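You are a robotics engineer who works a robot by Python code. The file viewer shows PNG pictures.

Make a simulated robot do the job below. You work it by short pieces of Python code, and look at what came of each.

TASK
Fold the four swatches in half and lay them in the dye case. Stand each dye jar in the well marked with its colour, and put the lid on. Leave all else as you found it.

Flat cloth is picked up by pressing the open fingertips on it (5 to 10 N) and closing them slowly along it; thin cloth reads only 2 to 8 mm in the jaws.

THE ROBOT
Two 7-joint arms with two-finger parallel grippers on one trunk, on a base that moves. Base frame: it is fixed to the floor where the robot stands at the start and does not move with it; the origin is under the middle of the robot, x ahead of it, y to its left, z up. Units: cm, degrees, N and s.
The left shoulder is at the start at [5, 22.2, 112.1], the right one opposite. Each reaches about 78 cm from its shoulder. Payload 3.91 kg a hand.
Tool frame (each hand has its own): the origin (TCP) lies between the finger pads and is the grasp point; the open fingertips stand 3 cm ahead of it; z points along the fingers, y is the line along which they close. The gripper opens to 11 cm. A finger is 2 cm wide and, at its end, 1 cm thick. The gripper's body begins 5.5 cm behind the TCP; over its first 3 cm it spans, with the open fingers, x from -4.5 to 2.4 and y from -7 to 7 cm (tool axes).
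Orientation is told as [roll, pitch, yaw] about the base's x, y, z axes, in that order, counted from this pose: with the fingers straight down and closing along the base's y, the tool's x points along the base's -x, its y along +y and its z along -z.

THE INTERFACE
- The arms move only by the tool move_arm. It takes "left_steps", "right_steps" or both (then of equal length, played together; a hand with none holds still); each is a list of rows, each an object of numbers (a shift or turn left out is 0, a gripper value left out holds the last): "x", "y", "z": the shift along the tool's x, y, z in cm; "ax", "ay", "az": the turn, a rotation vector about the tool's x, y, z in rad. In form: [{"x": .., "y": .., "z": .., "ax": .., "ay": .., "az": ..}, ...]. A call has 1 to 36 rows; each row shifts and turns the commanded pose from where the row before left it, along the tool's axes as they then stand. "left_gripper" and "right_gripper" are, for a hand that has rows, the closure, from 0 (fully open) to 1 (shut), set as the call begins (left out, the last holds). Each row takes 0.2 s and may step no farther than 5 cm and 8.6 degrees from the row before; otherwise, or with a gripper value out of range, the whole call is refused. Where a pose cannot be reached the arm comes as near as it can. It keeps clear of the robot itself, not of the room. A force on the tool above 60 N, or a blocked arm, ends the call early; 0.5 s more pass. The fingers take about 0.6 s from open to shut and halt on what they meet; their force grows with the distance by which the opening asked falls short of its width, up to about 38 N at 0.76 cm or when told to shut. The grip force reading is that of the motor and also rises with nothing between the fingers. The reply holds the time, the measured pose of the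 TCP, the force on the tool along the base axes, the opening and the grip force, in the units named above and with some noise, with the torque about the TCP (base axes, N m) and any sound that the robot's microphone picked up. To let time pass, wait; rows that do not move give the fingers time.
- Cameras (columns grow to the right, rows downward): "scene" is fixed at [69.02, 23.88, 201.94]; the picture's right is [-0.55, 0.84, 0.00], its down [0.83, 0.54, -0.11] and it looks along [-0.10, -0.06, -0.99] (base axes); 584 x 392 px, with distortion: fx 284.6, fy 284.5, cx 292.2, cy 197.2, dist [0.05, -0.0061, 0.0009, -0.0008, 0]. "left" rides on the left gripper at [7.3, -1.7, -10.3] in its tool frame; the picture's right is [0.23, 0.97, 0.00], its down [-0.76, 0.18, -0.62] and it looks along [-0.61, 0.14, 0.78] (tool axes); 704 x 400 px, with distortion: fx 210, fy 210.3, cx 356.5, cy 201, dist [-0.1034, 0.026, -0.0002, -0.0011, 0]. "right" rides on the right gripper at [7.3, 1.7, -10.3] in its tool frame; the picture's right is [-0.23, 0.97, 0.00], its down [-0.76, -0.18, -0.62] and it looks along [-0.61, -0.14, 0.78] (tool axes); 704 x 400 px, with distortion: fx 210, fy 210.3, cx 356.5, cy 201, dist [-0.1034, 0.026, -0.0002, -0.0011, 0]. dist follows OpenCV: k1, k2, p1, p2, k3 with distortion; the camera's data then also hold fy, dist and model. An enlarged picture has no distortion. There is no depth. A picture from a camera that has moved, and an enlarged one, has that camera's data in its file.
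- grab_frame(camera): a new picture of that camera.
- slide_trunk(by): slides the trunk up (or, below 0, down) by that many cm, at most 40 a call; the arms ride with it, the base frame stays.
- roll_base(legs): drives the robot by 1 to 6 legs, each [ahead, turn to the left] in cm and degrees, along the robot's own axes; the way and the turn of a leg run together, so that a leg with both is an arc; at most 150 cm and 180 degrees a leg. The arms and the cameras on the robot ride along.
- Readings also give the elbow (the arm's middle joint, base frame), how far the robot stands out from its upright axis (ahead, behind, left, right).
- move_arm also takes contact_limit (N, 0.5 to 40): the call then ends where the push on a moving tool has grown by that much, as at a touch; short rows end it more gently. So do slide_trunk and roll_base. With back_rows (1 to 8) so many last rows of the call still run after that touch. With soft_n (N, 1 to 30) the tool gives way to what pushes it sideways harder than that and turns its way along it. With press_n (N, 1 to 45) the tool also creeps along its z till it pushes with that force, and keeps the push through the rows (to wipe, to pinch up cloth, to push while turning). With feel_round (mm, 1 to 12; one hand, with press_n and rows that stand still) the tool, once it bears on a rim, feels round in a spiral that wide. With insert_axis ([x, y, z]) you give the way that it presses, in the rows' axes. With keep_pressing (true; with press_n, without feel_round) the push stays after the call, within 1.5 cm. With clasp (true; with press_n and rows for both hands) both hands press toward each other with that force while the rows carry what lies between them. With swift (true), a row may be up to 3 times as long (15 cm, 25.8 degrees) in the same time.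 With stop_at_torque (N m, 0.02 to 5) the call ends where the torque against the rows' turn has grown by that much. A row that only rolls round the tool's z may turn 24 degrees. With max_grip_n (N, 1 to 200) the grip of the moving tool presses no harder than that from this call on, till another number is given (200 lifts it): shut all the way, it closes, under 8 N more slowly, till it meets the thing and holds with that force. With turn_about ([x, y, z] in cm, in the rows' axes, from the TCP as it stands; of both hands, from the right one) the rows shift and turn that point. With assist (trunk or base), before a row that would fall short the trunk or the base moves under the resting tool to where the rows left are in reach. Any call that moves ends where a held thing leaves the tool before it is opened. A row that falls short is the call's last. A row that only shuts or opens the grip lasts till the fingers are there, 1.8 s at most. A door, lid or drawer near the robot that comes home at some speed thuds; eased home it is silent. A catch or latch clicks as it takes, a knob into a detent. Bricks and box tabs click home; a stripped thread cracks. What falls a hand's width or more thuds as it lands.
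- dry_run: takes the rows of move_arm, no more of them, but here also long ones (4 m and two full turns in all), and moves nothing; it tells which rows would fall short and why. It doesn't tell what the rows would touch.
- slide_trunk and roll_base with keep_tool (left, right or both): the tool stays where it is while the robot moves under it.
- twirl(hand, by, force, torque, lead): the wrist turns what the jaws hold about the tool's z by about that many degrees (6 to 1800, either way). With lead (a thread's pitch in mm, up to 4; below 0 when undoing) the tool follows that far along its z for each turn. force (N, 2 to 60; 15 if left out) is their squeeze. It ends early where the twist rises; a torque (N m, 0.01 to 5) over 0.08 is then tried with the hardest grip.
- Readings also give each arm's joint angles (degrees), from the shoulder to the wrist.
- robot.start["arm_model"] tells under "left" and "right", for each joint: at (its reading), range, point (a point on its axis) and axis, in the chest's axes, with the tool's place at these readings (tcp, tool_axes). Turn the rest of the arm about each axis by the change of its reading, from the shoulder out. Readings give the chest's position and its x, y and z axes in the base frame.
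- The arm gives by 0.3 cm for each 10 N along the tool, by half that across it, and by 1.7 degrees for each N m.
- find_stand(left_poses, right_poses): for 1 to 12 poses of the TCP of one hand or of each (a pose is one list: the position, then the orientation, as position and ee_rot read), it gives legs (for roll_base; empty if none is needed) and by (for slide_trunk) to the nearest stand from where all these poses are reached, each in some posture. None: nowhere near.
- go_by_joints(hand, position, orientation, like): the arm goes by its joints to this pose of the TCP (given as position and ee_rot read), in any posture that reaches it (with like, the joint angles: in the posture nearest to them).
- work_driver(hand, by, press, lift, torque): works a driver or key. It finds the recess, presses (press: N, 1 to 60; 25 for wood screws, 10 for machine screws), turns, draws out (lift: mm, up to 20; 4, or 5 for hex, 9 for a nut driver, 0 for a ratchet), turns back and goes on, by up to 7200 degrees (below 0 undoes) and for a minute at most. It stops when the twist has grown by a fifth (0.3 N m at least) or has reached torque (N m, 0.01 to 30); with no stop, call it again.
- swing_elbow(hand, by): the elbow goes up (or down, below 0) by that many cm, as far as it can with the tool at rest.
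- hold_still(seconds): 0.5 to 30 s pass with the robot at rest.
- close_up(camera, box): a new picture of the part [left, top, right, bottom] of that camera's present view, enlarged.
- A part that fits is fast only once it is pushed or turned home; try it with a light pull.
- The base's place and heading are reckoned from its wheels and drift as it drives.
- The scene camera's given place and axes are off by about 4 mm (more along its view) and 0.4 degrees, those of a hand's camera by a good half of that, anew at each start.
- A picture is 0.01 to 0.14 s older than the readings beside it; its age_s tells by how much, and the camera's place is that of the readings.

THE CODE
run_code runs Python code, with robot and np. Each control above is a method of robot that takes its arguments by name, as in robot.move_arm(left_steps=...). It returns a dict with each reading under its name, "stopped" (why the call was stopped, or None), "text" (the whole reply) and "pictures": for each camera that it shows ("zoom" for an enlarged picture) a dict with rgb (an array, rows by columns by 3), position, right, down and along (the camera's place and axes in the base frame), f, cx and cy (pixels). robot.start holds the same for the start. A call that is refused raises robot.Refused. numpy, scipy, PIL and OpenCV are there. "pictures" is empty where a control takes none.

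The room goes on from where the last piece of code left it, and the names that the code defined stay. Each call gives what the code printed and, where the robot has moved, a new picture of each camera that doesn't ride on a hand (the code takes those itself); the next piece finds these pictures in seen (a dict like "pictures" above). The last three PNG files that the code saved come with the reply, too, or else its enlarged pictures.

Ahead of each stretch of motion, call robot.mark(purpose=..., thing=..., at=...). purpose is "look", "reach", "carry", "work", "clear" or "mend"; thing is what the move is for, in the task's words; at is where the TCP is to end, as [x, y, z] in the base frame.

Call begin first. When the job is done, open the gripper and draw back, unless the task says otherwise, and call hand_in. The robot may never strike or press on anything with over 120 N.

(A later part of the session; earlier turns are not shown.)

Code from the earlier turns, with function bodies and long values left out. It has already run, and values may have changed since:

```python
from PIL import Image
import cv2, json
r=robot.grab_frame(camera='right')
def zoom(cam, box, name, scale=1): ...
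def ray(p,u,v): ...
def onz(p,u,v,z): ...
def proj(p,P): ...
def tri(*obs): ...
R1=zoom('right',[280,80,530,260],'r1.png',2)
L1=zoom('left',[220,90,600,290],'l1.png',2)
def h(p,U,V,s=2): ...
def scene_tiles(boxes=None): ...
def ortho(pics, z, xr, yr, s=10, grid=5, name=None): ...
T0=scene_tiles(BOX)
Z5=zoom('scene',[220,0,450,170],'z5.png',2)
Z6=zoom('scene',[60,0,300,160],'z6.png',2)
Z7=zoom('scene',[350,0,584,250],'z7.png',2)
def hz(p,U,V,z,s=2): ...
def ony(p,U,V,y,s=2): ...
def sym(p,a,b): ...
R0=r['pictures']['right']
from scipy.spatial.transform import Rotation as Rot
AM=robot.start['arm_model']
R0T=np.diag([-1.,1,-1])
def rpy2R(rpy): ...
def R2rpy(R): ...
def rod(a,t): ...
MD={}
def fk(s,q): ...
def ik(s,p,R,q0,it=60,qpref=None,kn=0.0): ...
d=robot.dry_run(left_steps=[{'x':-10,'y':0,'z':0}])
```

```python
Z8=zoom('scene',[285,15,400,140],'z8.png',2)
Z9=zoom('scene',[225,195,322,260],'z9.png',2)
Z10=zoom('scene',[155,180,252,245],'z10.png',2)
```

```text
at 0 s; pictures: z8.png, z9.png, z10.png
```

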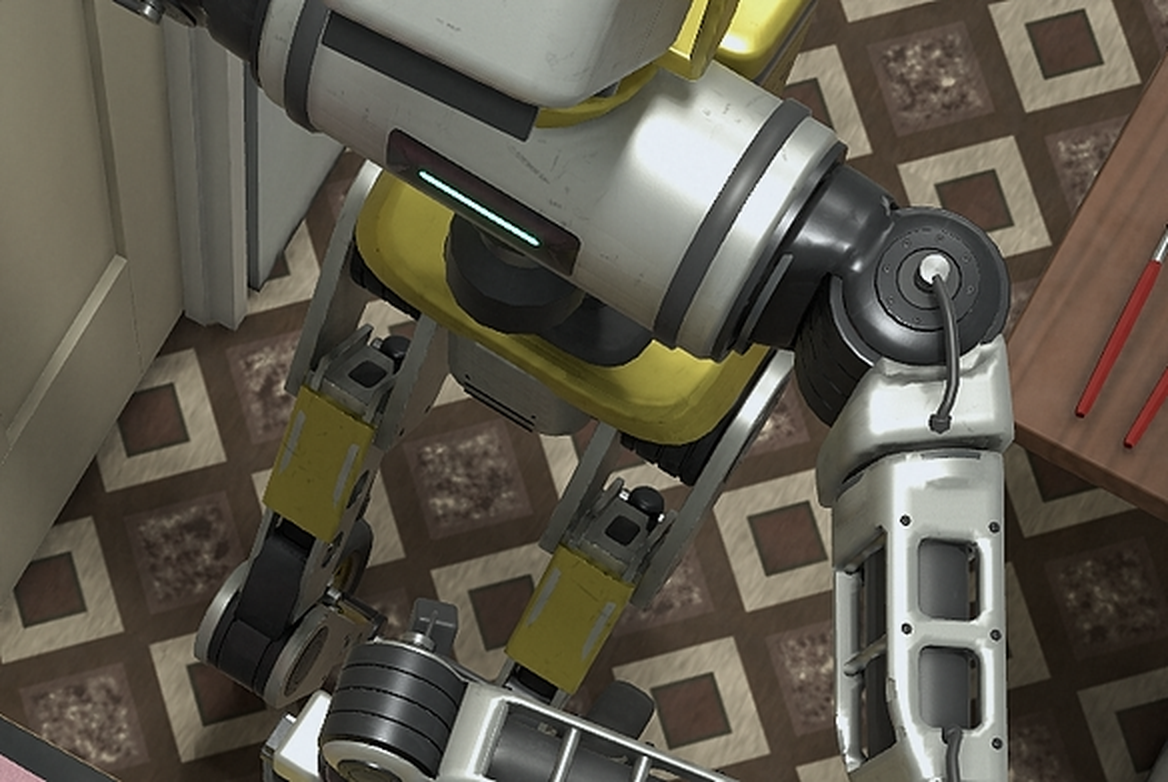

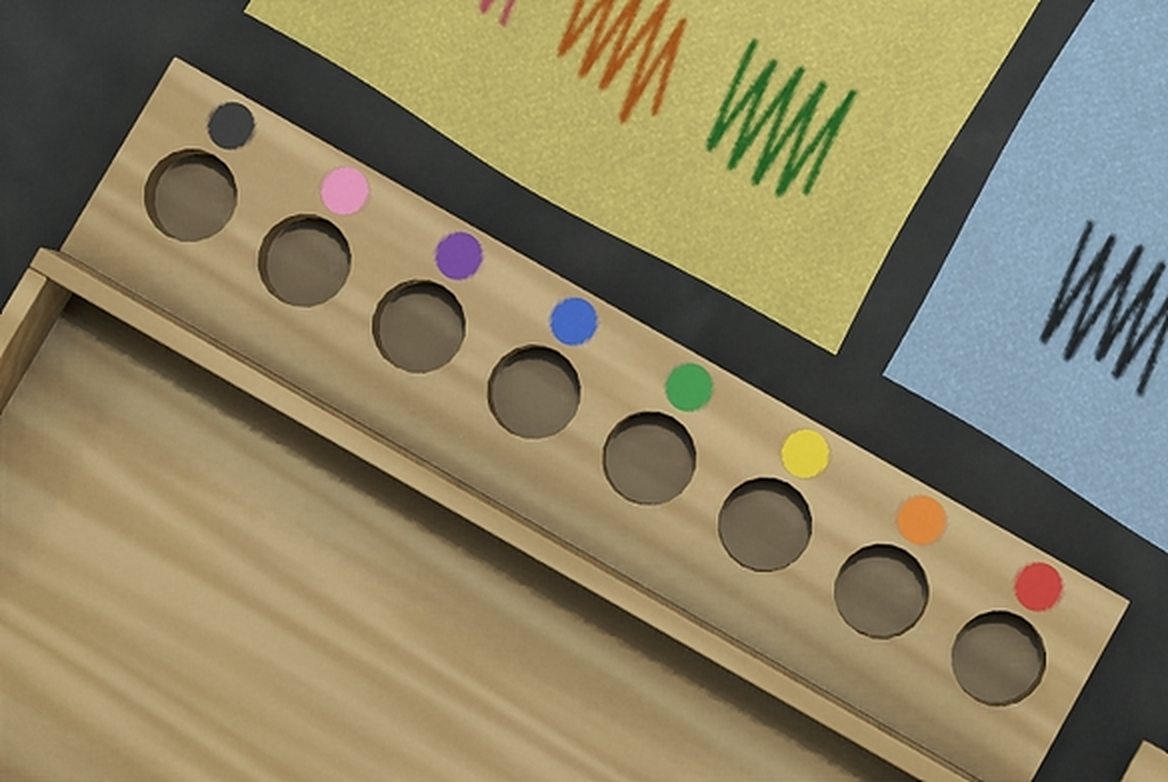

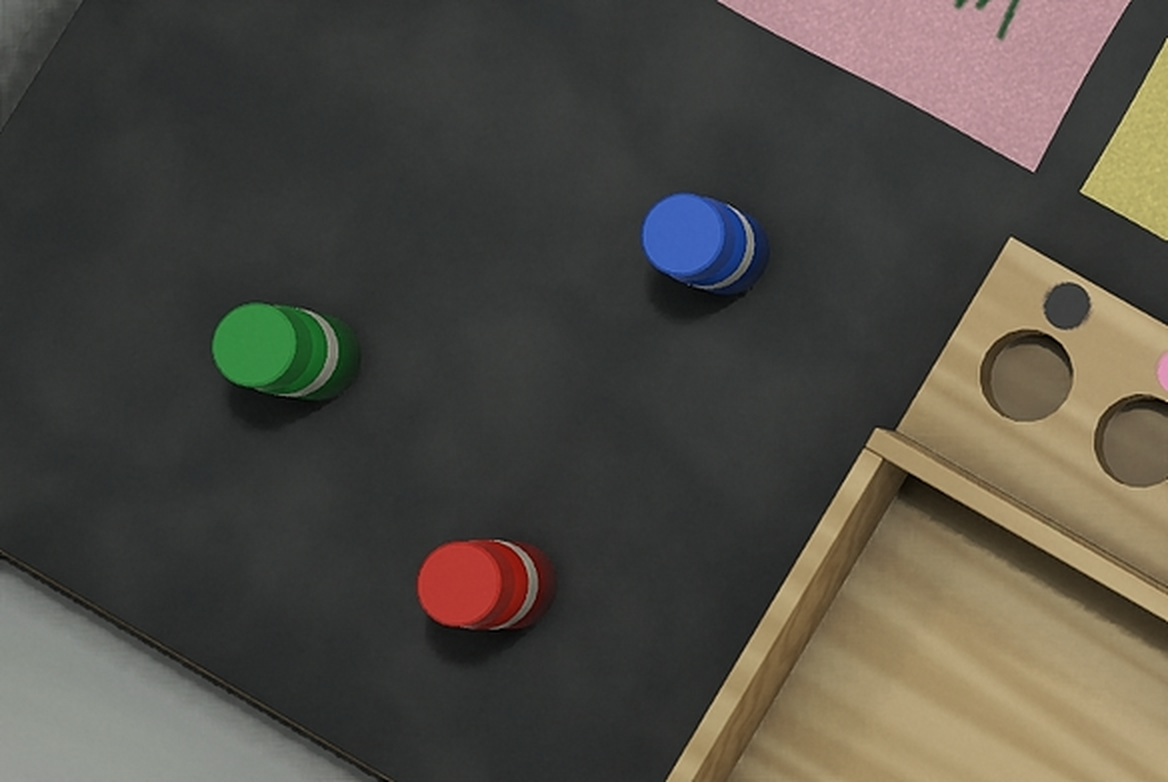

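```python
for nm,a,b in [('yel top outer',(303,388),(632,588)),('yel top inner',(373,428),(560,546)),('yel bot outer',(263,502),(572,693)),('plate tip',(287,388),(650,610)),('black pad',(371,373),(622,531)),('hip black corner',(353,282),(688,484)),('yellow corner',(360,245),(690,442))]:
    print(nm,sym(Z8,a,b))
print('light',sym(Z8,(421,173),(538,243)))
def Rz(d): return Rot.from_euler('z',d,degrees=True).as_matrix()
def Ry(d): return Rot.from_euler('y',d,degrees=True).as_matrix()
def Rx(d): return Rot.from_euler('x',d,degrees=True).as_matrix()
def follow(s,q0,poses,base):
    # poses in world; base=(x,y,heading,chest z)
    Rb=Rz(base[2]); tb=np.array([base[0],base[1],base[3]]); q=np.array(q0,float); out=[]
    for p,R in poses:
        pl=Rb.T@(np.array(p)-tb); Rl=Rb.T@R
        x0,R0_,_,_=fk(s,q); rv=Rot.from_matrix(Rl@R0_.T).as_rotvec()
        n=int(max(np.linalg.norm(pl-x0)/3,np.linalg.norm(rv)/0.12))+1
        for k in range(1,n+1):
            q,e=ik(s,x0+(pl-x0)*k/n,Rot.from_rotvec(rv*k/n).as_matrix()@R0_,q)
        P=fk(s,q)[2]
        out.append((q.copy(),e,Rb@P[3]+tb))
    return out
qL=robot.start['left_joint angles']; qR=robot.start['right_joint angles']
G=rpy2R([0,0,93])
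B=(26,15.5,45,112.12)
for s,q,p in (('left',qL,(50.9,71.2)),('right',qR,(51.7,54.7))):
    for o in follow(s,q,[((p[0],p[1]-6,95),G),((*p,80.8),G),((p[0],p[1]-6,100),G)],B): print(s,o)
```

```text
yel top outer (array([  3.62, -15.28,  65.47]), array([ 3.45, 15.28, 65.55]))
yel top inner (array([ 3.53, -8.76, 65.75]), array([ 3.68,  8.76, 65.68]))
yel bot outer (array([  9.39, -15.31,  55.93]), array([ 9.3 , 15.31, 55.97]))
plate tip (array([  2.85, -17.25,  62.37]), array([ 2.72, 17.26, 62.43]))
black pad (array([ -1.41, -11.97,  63.45]), array([-1.2 , 11.97, 63.35]))
hip black corner (array([ -2.54, -14.91,  71.87]), array([-2.69, 14.91, 71.96]))
yellow corner (array([ -1.24, -13.88,  79.07]), array([-1.45, 13.88, 79.18]))
light (array([ 11.46,  -3.71, 110.5 ]), array([ 11.43,   3.71, 110.51]))
left (array([ 86.45,  32.31, -80.66,  78.05, -94.5 ,  96.65, -86.77]), np.float64(0.0007398525061528746), array([ 22.27,  63.33, 110.83]))
left (array([  74.3 ,   27.31,  -84.93,   56.71, -100.5 ,   80.55, -102.35]), np.float64(0.0020176045748483006), array([ 24.08,  61.81, 104.89]))
left (array([ 91.3 ,  31.42, -78.68,  76.49, -91.74, 101.92, -87.01]), np.float64(0.0006880853234259696), array([ 22.71,  63.2 , 113.12]))
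right (array([-56.23, 144.39,  60.57, 120.98, 107.89, -46.59,  27.88]), np.float64(14.258381027515673), array([ 71.71,   7.28, 125.31]))
right (array([-56.23, 144.39,  44.49, 123.06,  97.72, -28.02,  28.26]), np.float64(23.940451294452853), array([ 71.96,   7.14, 124.84]))
right (array([-56.23, 144.39,  67.38, 118.27, 111.69, -53.4 ,  27.18]), np.float64(13.20284680937926), array([ 71.6 ,   7.29, 125.53]))
at 0 s; pictures: none, as the robot has not moved
```

```python
def show(r,keys=None):
    print('stopped:',r['stopped'])
    print('\n'.join(l for l in r['text'].split('\n') if not l.startswith('chest axes')))
robot.mark(purpose='reach',thing='white swatch',at=[50.9,71.2,80.8])
ST=robot.roll_base(legs=[[0,16.6],[30.6,28.4]])
show(ST); print(ST['chest axes'])
l=robot.grab_frame(camera='left'); r=robot.grab_frame(camera='right')
PL1=l['pictures']['left']; PR1=r['pictures']['right']
Image.fromarray(PL1['rgb']).resize((1408,800),Image.LANCZOS).save('l.png')
Image.fromarray(PR1['rgb']).resize((1408,800),Image.LANCZOS).save('r.png')
```

```text
stopped: stopped in leg 2: the robot was blocked (the scanner: something stands in the base's way); the commanded pose is now the measured one
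time_s: 7.3
left_position: [44.18, 44.94, 95.97]
left_ee_rot: [0.0, 0.0, 39.3]
left_force: [-0.7, 0.4, -0.8]
left_ft_torque: [-0.16, -0.24, 0.06]
left_grip_width: 11.01
left_gripper_force: 0.1
left_joint angles: [85.9, 37.5, -79.6, 113.7, -89.8, 98.5, -104.0]
left_elbow: [20.1, 60.3, 110.7]
right_position: [68.17, 14.58, 100.64]
right_ee_rot: [0.2, -0.2, 39.2]
right_force: [1.9, -0.2, -0.4]
right_ft_torque: [0.04, 0.09, 0.02]
right_grip_width: 11.01
right_gripper_force: 0.0
right_joint angles: [-24.2, 139.0, 19.8, 116.8, 127.1, -61.4, 36.6]
right_elbow: [60.3, -10.3, 132.2]
trunk travel left (down, up): [-36.3, 11.9]
robot x, y, heading: [21.89, 11.91, 39.4]
stands out: [43.0, 29.0, 45.0, 48.0]
chest position: [21.67, 11.47, 112.12]
stops so far: 1
stopped in leg 2: the robot was blocked (the scanner: something stands in the base's way); the commanded pose is now the measured one
[[0.7739, 0.6333, 0.0], [-0.6333, 0.7739, 0.0], [0.0, 0.0, 1.0]]
at 7 s; pictures: scene, l.png, r.png
```

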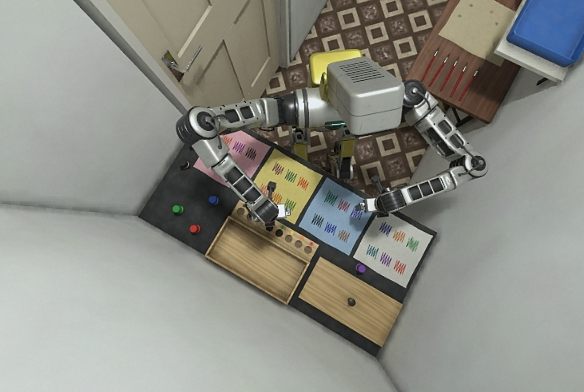

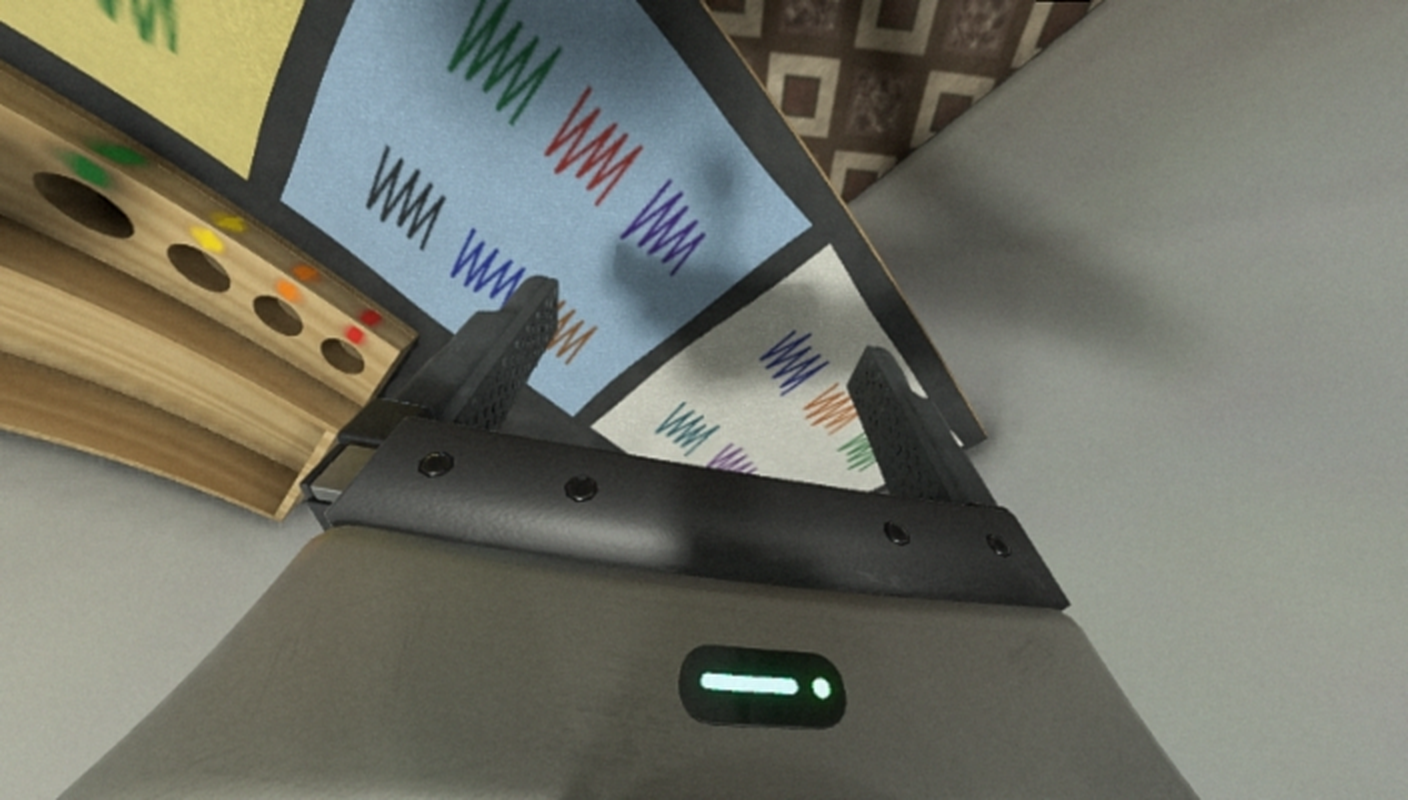

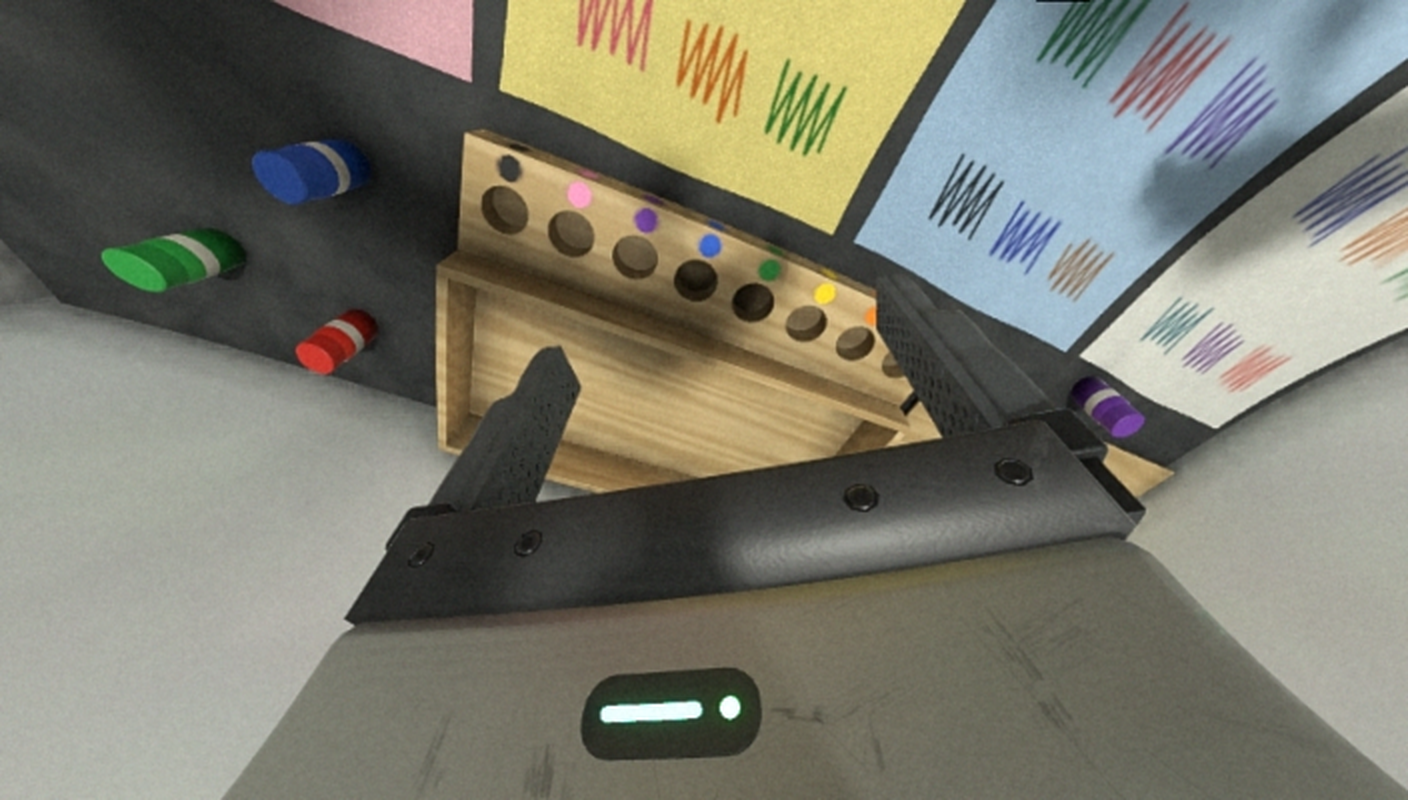

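```python
Z11=zoom('scene',[255,90,400,210],'z11.png',2)
L2=zoom('left',[330,0,620,240],'l2.png',2)
for poses in ([[50.9,71.2,80.8,0,0,93]],):
    print(robot.find_stand(left_poses=poses,right_poses=[[51.7,54.7,80.8,0,0,93]])['text'])
print(robot.find_stand(left_poses=[[87,18,86,0,0,93]])['text'])
print(robot.find_stand(left_poses=[[87,18,86,0,0,3]])['text'])
print(robot.find_stand(right_poses=[[91,-11,86,0,0,3]])['text'])
print(robot.find_stand(right_poses=[[80,-11,86,0,0,3]])['text'])
print(robot.find_stand(right_poses=[[95,-11,86,0,0,3]])['text'])
```

```text
legs: [[0.0, 71.6], [23.72, 0.0], [0.0, -86.6]]
by: -10.0
legs: [[0.0, -90.0], [-7.5, 0.0]]
by: 0.0
legs: [[0.0, -90.0], [-7.5, 0.0]]
by: 0.0
legs: []
by: 0.0
legs: []
by: 0.0
legs: [[0.0, 45.0], [-21.21, 0.0], [0.0, -15.0]]
by: 0.0
at 7 s; pictures: scene, z11.png, l2.png
```

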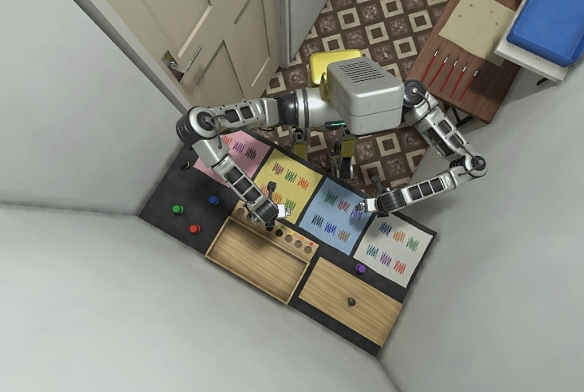

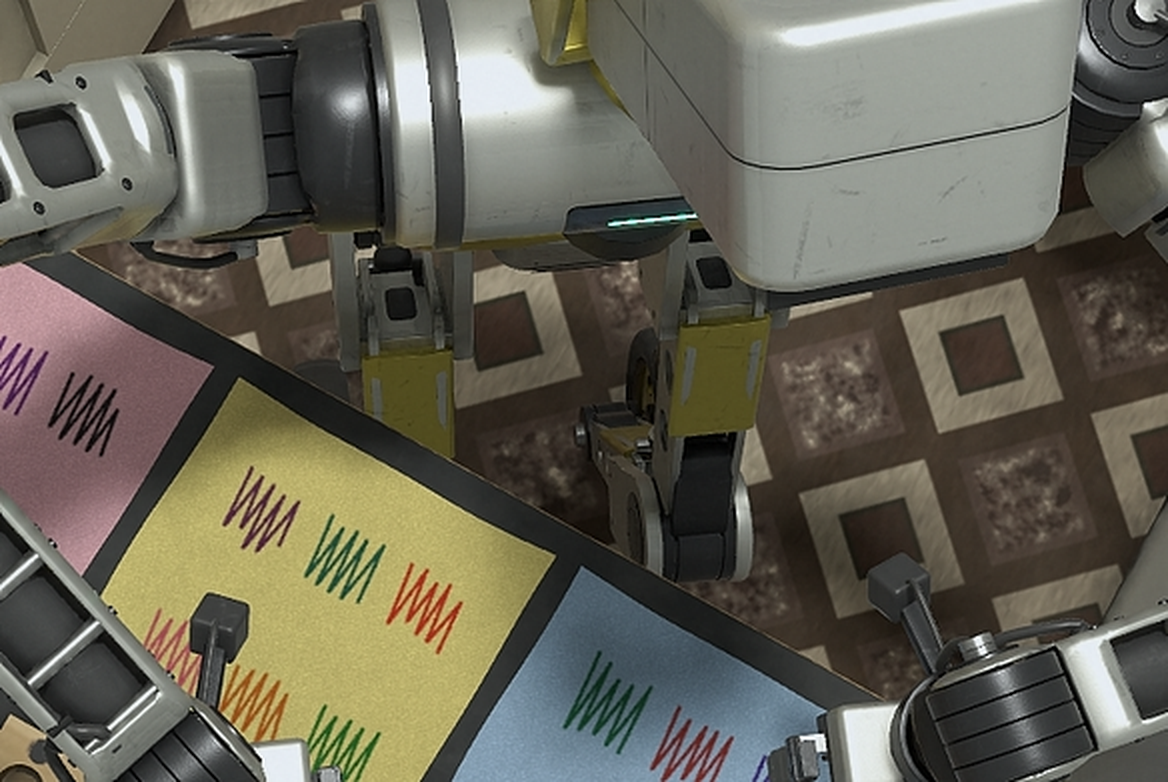

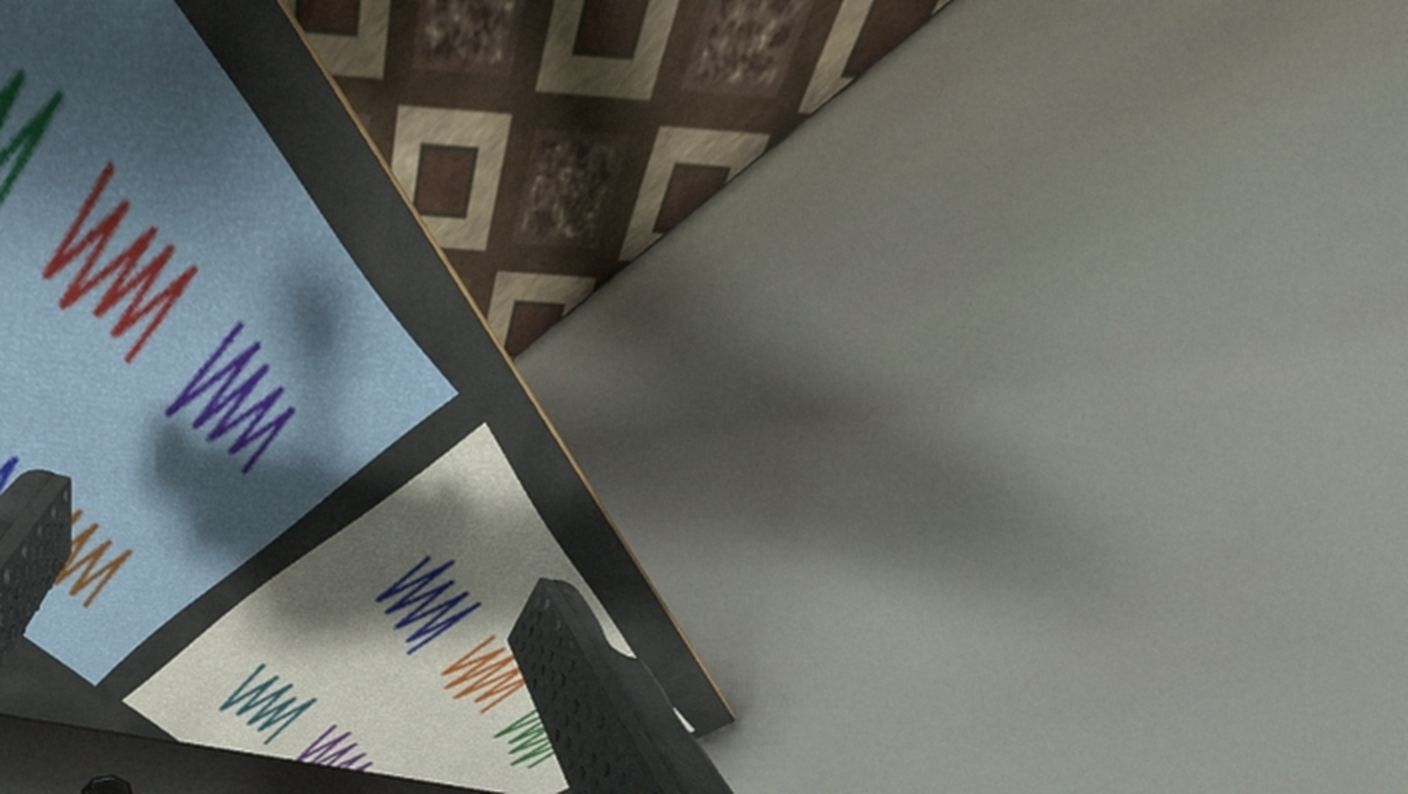

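```python
TH=3.55
def uv(p): return (Rz(-TH)@np.array([p[0],p[1],0]))[:2]
def base_of(st):
    A=np.array(st['chest axes']); c=st['chest position']; return np.array([c[0],c[1],np.degrees(np.arctan2(A[0][1],A[0][0])),c[2]])
def after(b,legs):
    x,y,t=b[:3]
    for d,a in legs:
        ch=d if abs(a)<1e-6 else d*np.sin(np.radians(a)/2)/(np.radians(a)/2)
        x+=ch*np.cos(np.radians(t+a/2)); y+=ch*np.sin(np.radians(t+a/2)); t+=a
    return np.array([x,y,t])
B0=base_of(ST); print(B0, uv(B0))
for v in (10,18):
  for u in (78,80,82,84,86,88,90,92,94,96):
    pl=Rz(TH)@np.array([u,v+22.2,93]); pr=Rz(TH)@np.array([u,v-22.2,93])
    f=robot.find_stand(left_poses=[[*map(float,pl),0,0,3.5]],right_poses=[[*map(float,pr),0,0,3.5]])
    if f.get('legs') is not None:
        e=after(B0,f['legs']); print(u,v,'->',uv(e),round(e[2]-TH,1),f['by'])
    else: print(u,v,f['text'])
```

```text
[ 21.67  11.47  39.29 112.12] [22.34 10.11]
78 10 -> [26.72  4.02] 5.7 0.0
80 10 -> [26.72  4.02] 5.7 0.0
82 10 -> [26.72  4.02] 5.7 0.0
84 10 -> [26.72  4.02] 5.7 0.0
86 10 legs: None
by: None
88 10 legs: None
by: None
90 10 legs: None
by: None
92 10 legs: None
by: None
94 10 legs: None
by: None
96 10 legs: None
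by: None
78 18 -> [26.72  4.02] 5.7 0.0
80 18 -> [26.72  4.02] 5.7 0.0
82 18 -> [26.72  4.02] 5.7 0.0
84 18 legs: None
by: None
86 18 legs: None
by: None
88 18 legs: None
by: None
90 18 legs: None
by: None
92 18 legs: None
by: None
94 18 legs: None
by: None
96 18 legs: None
by: None
at 7 s; pictures: scene
```

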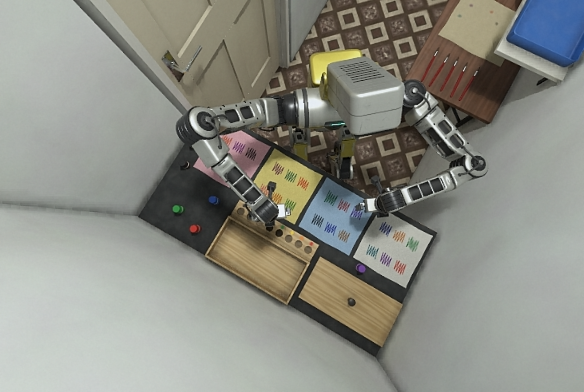

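```python
def hand_tiles(cam,boxes=None):
    if boxes is None:
        boxes=[[x,y,x+234,y+133] for x in (0,156,312,470) for y in (0,110)]
    return [robot.close_up(camera=cam,box=b)['pictures']['zoom'] for b in boxes]
HL1=hand_tiles('left'); HR1=hand_tiles('right')
a=ortho(HL1,77.8,(30,105),(-45,85),s=11,name='ol.png')
b=ortho(HR1,77.8,(30,105),(-45,85),s=11,name='or.png')
print(PL1['position'],PL1['right'],PL1['down'],PL1['along'],ST['left_position'],ST['left_ee_rot'])
np.set_printoptions(precision=4)
for P_,s in ((PL1,'left'),(PR1,'right')):
    R=rpy2R(ST[s+'_ee_rot']); print(R.T@(P_['position']-np.array(ST[s+'_position'])),R.T@P_['right'],R.T@P_['down'],R.T@P_['along'])
np.set_printoptions(precision=2)
```

```text
[ 39.68  39.07 106.33] [-0.79  0.61  0.  ] [0.48 0.62 0.62] [ 0.38  0.49 -0.78] [44.18, 44.94, 95.97] [0.0, 0.0, 39.3]
[  7.2002  -1.6922 -10.36  ] [ 0.227   0.9738 -0.0008] [-0.7622  0.1772 -0.6226] [-0.6061  0.142   0.7825]
[  7.2663   1.7466 -10.3794] [-0.2276  0.9737  0.0001] [-0.7618 -0.1781 -0.6229] [-0.6066 -0.1418  0.7823]
at 7 s; pictures: ol.png, or.png
```

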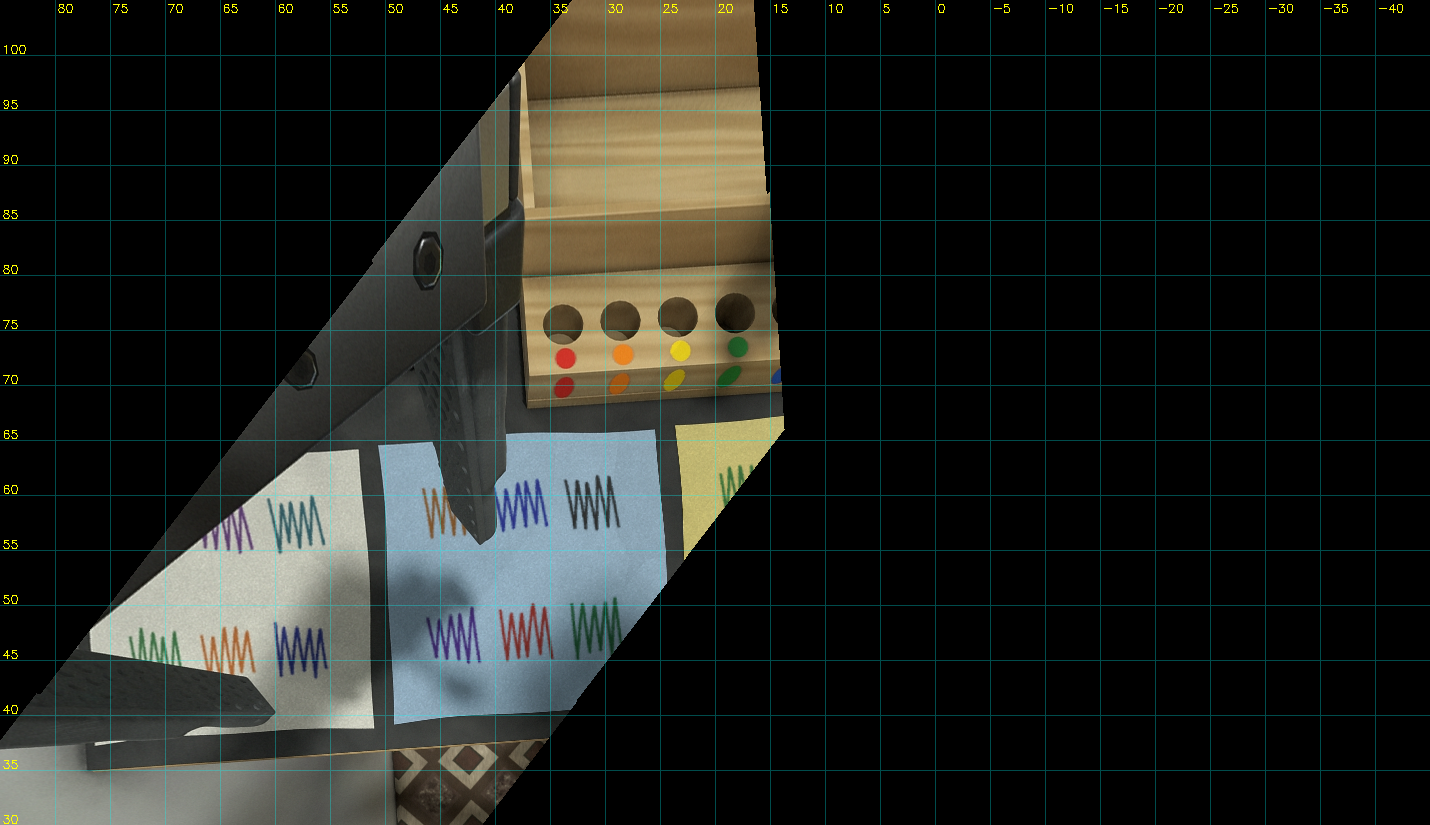

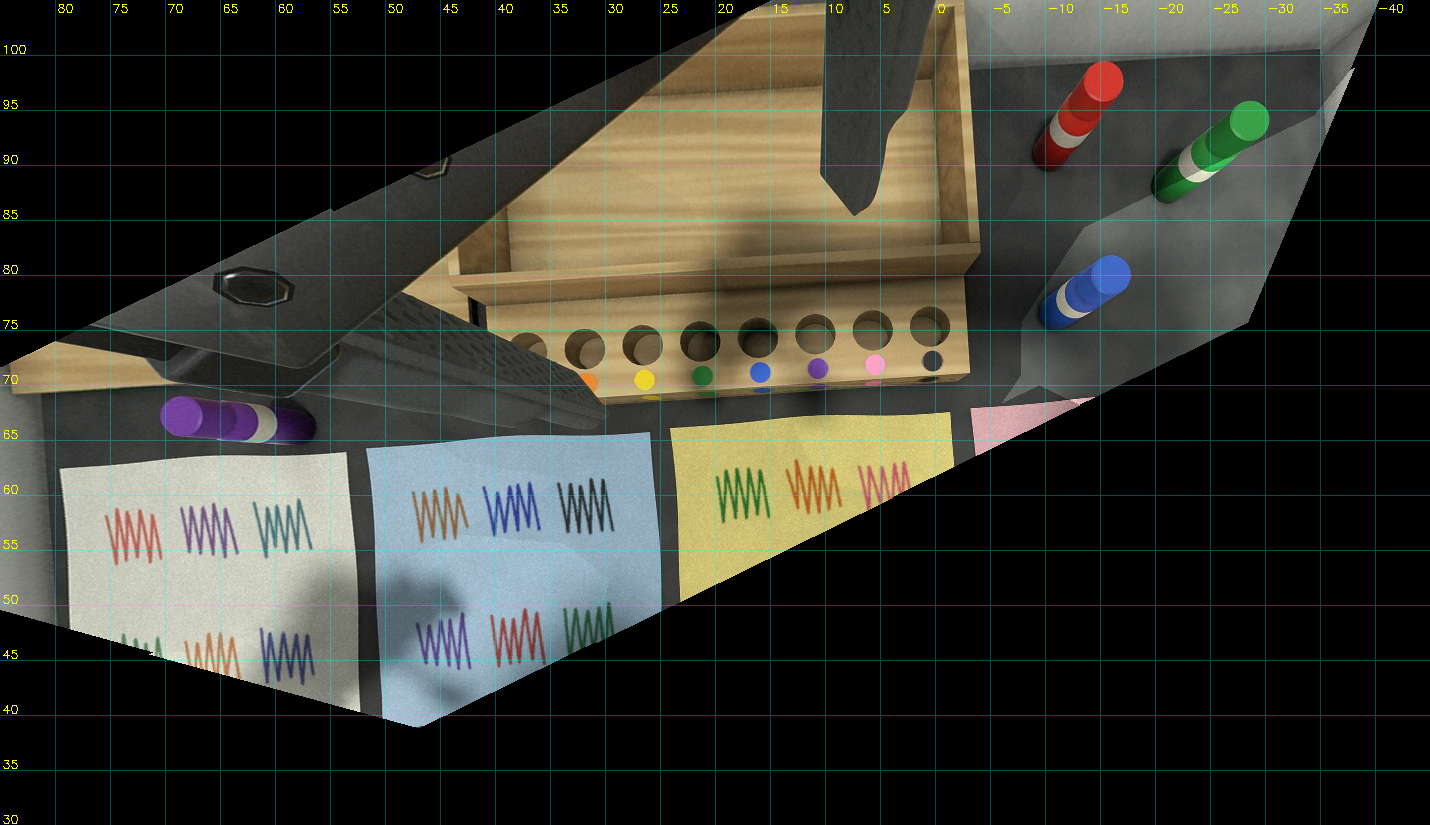

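```python
from scipy.optimize import least_squares
VIEWS=[dict(cam='scene',stand=0,tiles=T0),dict(cam='left',stand=0,tiles=[L1]),dict(cam='right',stand=0,tiles=[R1]),
       dict(cam='left',stand=1,tiles=HL1),dict(cam='right',stand=1,tiles=HR1)]
PAR=dict(scene=np.zeros(6),left=np.zeros(6),right=np.zeros(6),stand={0:np.zeros(3),1:np.zeros(3)},z={'table':77.9,'rack':80.4})
PIV=np.array([22.,11.,0])
def standT(par,k):
    d=par['stand'][k]; R=Rz(d[2]); return R, PIV+np.array([d[0],d[1],0])-R@PIV   # told -> map
def campose(par,cam,stand,p):
    C=np.stack([p['right'],p['down'],p['along']],1).astype(float); o=np.array(p['position'],float)
    e=par[cam]; o=o+C@e[:3]; C=C@Rot.from_rotvec(np.radians(e[3:])).as_matrix()
    if cam!='scene':
        R,t=standT(par,stand); o=R@o+t; C=R@C
    return o,C
def corr(p,cam,stand,par=None):
    o,C=campose(par or PAR,cam,stand,p); q=dict(p); q.update(position=o,right=C[:,0],down=C[:,1],along=C[:,2]); return q
def ctiles(v): return [corr(p,v['cam'],v['stand']) for p in v['tiles']]
def px2w(c,r): return (105-r/11,85-c/11)
FE={}
zz=[(160,525),(233,521),(304,519),(165,650),(235,648),(307,643),(455,507),(524,502),(596,499),(457,630),(530,626),(600,625),(748,489),(818,483),(888,482),(752,612),(822,608),(893,604),(1040,469),(1111,464),(1182,462),(1044,597),(1114,591),(1186,589)]
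for i,(c,r_) in enumerate(zz): FE['zz%d'%i]=dict(xy=np.array(px2w(c,r_)),pl='table',half=2.9)
cs=[(92,461),(365,447),(378,721),(106,736),(385,442),(658,428),(671,702),(399,717),(678,424),(951,409),(964,684),(692,699),(972,406),(1244,391),(1257,665),(985,680)]
for i,(c,r_) in enumerate(cs): FE['c%d'%i]=dict(xy=np.array(px2w(c,r_)),pl='table',half=1.3)
COL=['red','orange','yellow','green','blue','purple','pink','black']
sc=np.array([69.02,23.88])
for i,n in enumerate(COL):
    FE['dot_'+n]=dict(xy=sc+(np.array(px2w(562+52.6*i,391-3.25*i))-sc)*(201.94-80.4)/124.14,pl='rack',half=1.15)
def feat(im):
    g=cv2.GaussianBlur(np.log(im.astype(np.float32)+20),(0,0),1.0)
    gx=cv2.Sobel(g,cv2.CV_32F,1,0); gy=cv2.Sobel(g,cv2.CV_32F,0,1)
    return np.concatenate([gx,gy],2)
def ncc(A,Tm):
    num=sum(cv2.matchTemplate(np.ascontiguousarray(A[...,k]),np.ascontiguousarray(Tm[...,k]),cv2.TM_CCORR) for k in range(A.shape[2]))
    den=cv2.matchTemplate((A**2).sum(2),np.ones(Tm.shape[:2],np.float32),cv2.TM_CCORR)
    return num/np.sqrt(np.maximum(den,1e-6)*(Tm**2).sum())
def match_view(v,names=None,search=2.0,thr=0.6,s=15,ref=None):
    ref=ref or VIEWS[0]
    ct=ctiles(v); st=ctiles(ref); obs={}
    for n in (names or FE):
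        f=FE[n]; z=PAR['z'][f['pl']]
        if 'sray' in f:
            o,C=campose(PAR,'scene',0,ref['tiles'][0]); d=C@np.r_[f['sray'],1]; xy=(o+d*(z-o[2])/d[2])[:2]
        else: xy=f['xy']
        hh=round(f['half']*s)/s; H=hh+round(search*s)/s
        A=ortho(ct,z,(xy[0]-H-1e-6,xy[0]+H),(xy[1]-H-1e-6,xy[1]+H),s=s,grid=0)
        if (A.sum(2)==0).mean()>0.5: continue
        Tm=ortho(st,z,(xy[0]-hh-1e-6,xy[0]+hh),(xy[1]-hh-1e-6,xy[1]+hh),s=s,grid=0)
        if 'sray' not in f:
            o,C=campose(PAR,'scene',0,ref['tiles'][0]); c=C.T@(np.r_[xy,z]-o); f['sray']=c[:2]/c[2]
        m=ncc(feat(A),feat(Tm)); i,j=np.unravel_index(m.argmax(),m.shape)
        if m[i,j]<thr or i in(0,m.shape[0]-1) or j in(0,m.shape[1]-1): continue
        di=0.5*(m[i-1,j]-m[i+1,j])/(m[i-1,j]-2*m[i,j]+m[i+1,j]); dj=0.5*(m[i,j-1]-m[i,j+1])/(m[i,j-1]-2*m[i,j]+m[i,j+1])
        k=round(search*s); X=np.array([xy[0]-(i+di-k)/s,xy[1]-(j+dj-k)/s,z])
        o,C=campose(PAR,v['cam'],v['stand'],v['tiles'][0]); c=C.T@(X-o)
        obs[n]=(c[:2]/c[2],float(m[i,j]),X[:2]-xy)
    return obs
def solve(verbose=True,zfix=None):
    ks=[k for k in PAR['stand'] if k!=0]; zs=list(PAR['z'])
    def unpack(x):
        par=dict(scene=x[0:6],left=x[6:12],right=x[12:18],stand={0:np.zeros(3)},z={})
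        for i,k in enumerate(ks): par['stand'][k]=x[18+3*i:21+3*i]
        for i,k in enumerate(zs): par['z'][k]=x[18+3*len(ks)+i]
        return par
    x0=np.r_[PAR['scene'],PAR['left'],PAR['right'],np.concatenate([PAR['stand'][k] for k in ks]),[PAR['z'][k] for k in zs]]
    def res(x,detail=False):
        par=unpack(x); out=[]; det=[]
        so,sC=campose(par,'scene',0,T0[0])
        for v in VIEWS[1:]:
            o,C=campose(par,v['cam'],v['stand'],v['tiles'][0]); rr=[]
            for n,ob in v.get('obs',{}).items():
                z=par['z'][FE[n]['pl']]
                d=sC@np.r_[FE[n]['sray'],1]; X=so+d*(z-so[2])/d[2]
                d=C@np.r_[ob[0],1]; d/=np.linalg.norm(d); e=np.cross(d,X-o)
                out.append(e/(0.04+0.001*np.linalg.norm(X-o))); rr.append(np.linalg.norm(e))
            det.append((v['cam'],v['stand'],len(rr),round(float(np.sqrt(np.mean(np.square(rr)))),3) if rr else None,round(float(max(rr)),3) if rr else None))
        if detail: return det
        out.append(par['scene']/[.4,.4,.7,.4,.4,.4]); out.append(par['left']/.22); out.append(par['right']/.22)
        for k in ks: out.append(par['stand'][k]/1.5)
        if zfix is not None: out.append([(par['z']['table']-zfix)/0.03])
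        return np.concatenate(out)
    r_=least_squares(res,x0,loss='soft_l1',f_scale=2.0)
    PAR.update(unpack(r_.x))
    if verbose:
        print(res(r_.x,True)); print(PAR)
        sd=np.sqrt(np.diag(np.linalg.inv(r_.jac.T@r_.jac))); print('sd',unpack(sd))
for it,(se,th) in enumerate([(2.0,0.6),(0.8,0.6),(0.5,0.65)]):
    for v in VIEWS[1:]: v['obs']=match_view(v,search=se,thr=th)
    solve(verbose=(it==2))
```

```text
[('left', 0, 18, 0.032, 0.08), ('right', 0, 8, 0.028, 0.057), ('left', 1, 18, 0.023, 0.039), ('right', 1, 24, 0.033, 0.074)]
{'scene': array([ 0.22, -0.21, -0.48,  0.26, -0.05,  0.  ]), 'left': array([-0.05,  0.09, -0.13,  0.12, -0.16,  0.02]), 'right': array([ 0.05, -0.08,  0.23,  0.16, -0.23, -0.21]), 'stand': {0: array([0., 0., 0.]), 1: array([-0.27, -0.37, -0.27])}, 'z': {'table': np.float64(78.33053958817148), 'rack': np.float64(81.03328638316113)}}
sd {'scene': array([0.3 , 0.33, 0.55, 0.15, 0.13, 0.15]), 'left': array([0.17, 0.17, 0.18, 0.13, 0.11, 0.12]), 'right': array([0.19, 0.17, 0.18, 0.14, 0.13, 0.13]), 'stand': {0: array([0., 0., 0.]), 1: array([0.17, 0.22, 0.07])}, 'z': {'table': np.float64(0.25795790085596015), 'rack': np.float64(0.24921544804972645)}}
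at 7 s; pictures: none, as the robot has not moved
```

```python
def oray(v,c,r_):
    p=v['tiles'][0]; X=np.r_[px2w(c,r_),77.8]; C0=np.stack([p['right'],p['down'],p['along']],1)
    cc=C0.T@(X-p['position']); o,C=campose(PAR,v['cam'],v['stand'],p); d=C@cc; return o,d/np.linalg.norm(d)
def trir(*rs):
    A=np.zeros((3,3));b=np.zeros(3)
    for o,d in rs: M=np.eye(3)-np.outer(d,d); A+=M;b+=M@o
    X=np.linalg.solve(A,b); return X,[round(float(np.linalg.norm(np.cross(d,X-o))),2) for o,d in rs]
def rz(r_,z): return r_[0]+r_[1]*(z-r_[0][2])/r_[1][2]
S_,VL,VR=VIEWS[0],VIEWS[3],VIEWS[4]
print('case near right outer',trir(oray(S_,966,288),oray(VR,980,253)))
print('case near left outer',trir(oray(S_,520,316),oray(VL,524,219),oray(VR,451,288)))
print('case floor far right',trir(oray(S_,936,90),oray(VR,933,80)))
for n,a,b in (('red',(1069,146),(1104,81)),('green',(1192,179),(1249,121)),('blue',(1074,308),(1111,275)),('purple',(303,424),(181,416))):
    print(n,trir(oray(S_,*a),oray(VR,*b)))
print('lid near left',trir(oray(S_,66,391),oray(VR,11,394)))
print('table far right',trir(oray(S_,1319,51),oray(VR,1319,49)))
def sray(n):
    o,C=campose(PAR,'scene',0,T0[0]); d=C@np.r_[FE[n]['sray'],1]; return o,d
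for k,n in enumerate(['white','blue','yellow','pink']):
    Cn=np.array([rz(sray('c%d'%(4*k+i)),PAR['z']['table']) for i in range(4)])
    print(n,[uv(c) for c in Cn],'centre',uv(Cn.mean(0)))
# wall by floor line in the left camera
cL2=corr(L2,'left',1)
print('left wall floor',[uv(onz(*h(cL2,U,V),0)) for U,V in ((515,357),(700,205),(955,0))])
cZ7=corr(Z7,'scene',0); print([uv(onz(*h(cZ7,U,V),0)) for U,V in ((577,645),(735,340))])
print('table near left corner',uv(onz(*h(cL2,735,718),78.2)))
cZ6=corr(Z6,'scene',0); print('door',[uv(onz(*h(cZ6,U,V),0)) for U,V in ((1060,315),(890,605),(1105,325),(1113,295),(1168,235))])
O1=ortho(ctiles(S_),PAR['z']['table'],(30,105),(-45,85),s=11,name='o1.png')
```

```text
case near right outer (array([77.74, -1.85, 84.06]), [0.02, 0.02])
case near left outer (array([75.3 , 36.86, 84.  ]), [0.05, 0.09, 0.05])
case floor far right (array([96.02, -0.23, 78.94]), [0.03, 0.03])
red (array([ 89.97, -10.7 ,  84.44]), [0.01, 0.01])
green (array([ 87.14, -21.35,  84.38]), [0.0, 0.0])
blue (array([ 75.96, -11.17,  84.4 ]), [0.03, 0.03])
purple (array([65.93, 55.49, 84.47]), [0.02, 0.02])
lid near left (array([68.75, 78.11, 79.51]), [0.05, 0.05])
table far right (array([ 99.77, -35.32,  78.15]), [0.0, 0.0])
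white [array([67.04, 72.3 ]), array([66.78, 47.48]), array([41.82, 47.87]), array([42.01, 72.62])] centre [54.41 60.07]
blue [array([67.12, 45.64]), array([66.85, 20.79]), array([41.88, 21.16]), array([42.07, 45.94])] centre [54.48 33.38]
yellow [array([67.1 , 18.95]), array([66.93, -5.93]), array([41.85, -5.58]), array([42.04, 19.23])] centre [54.48  6.67]
pink [array([67.08, -7.86]), array([ 66.91, -32.69]), array([ 41.91, -32.36]), array([42.09, -7.52])] centre [ 54.5  -20.11]
left wall floor [array([32.98, 74.88]), array([ 4.23, 74.72]), array([-25.49,  74.98])]
[array([18.31, 75.34]), array([-63.44,  74.79])]
table near left corner [39.76 73.55]
door [array([-32.26, -50.23]), array([ 19.89, -49.3 ]), array([-34.24, -43.48]), array([-39.06, -44.83]), array([-51.75, -42.36])]
at 7 s; pictures: o1.png
```

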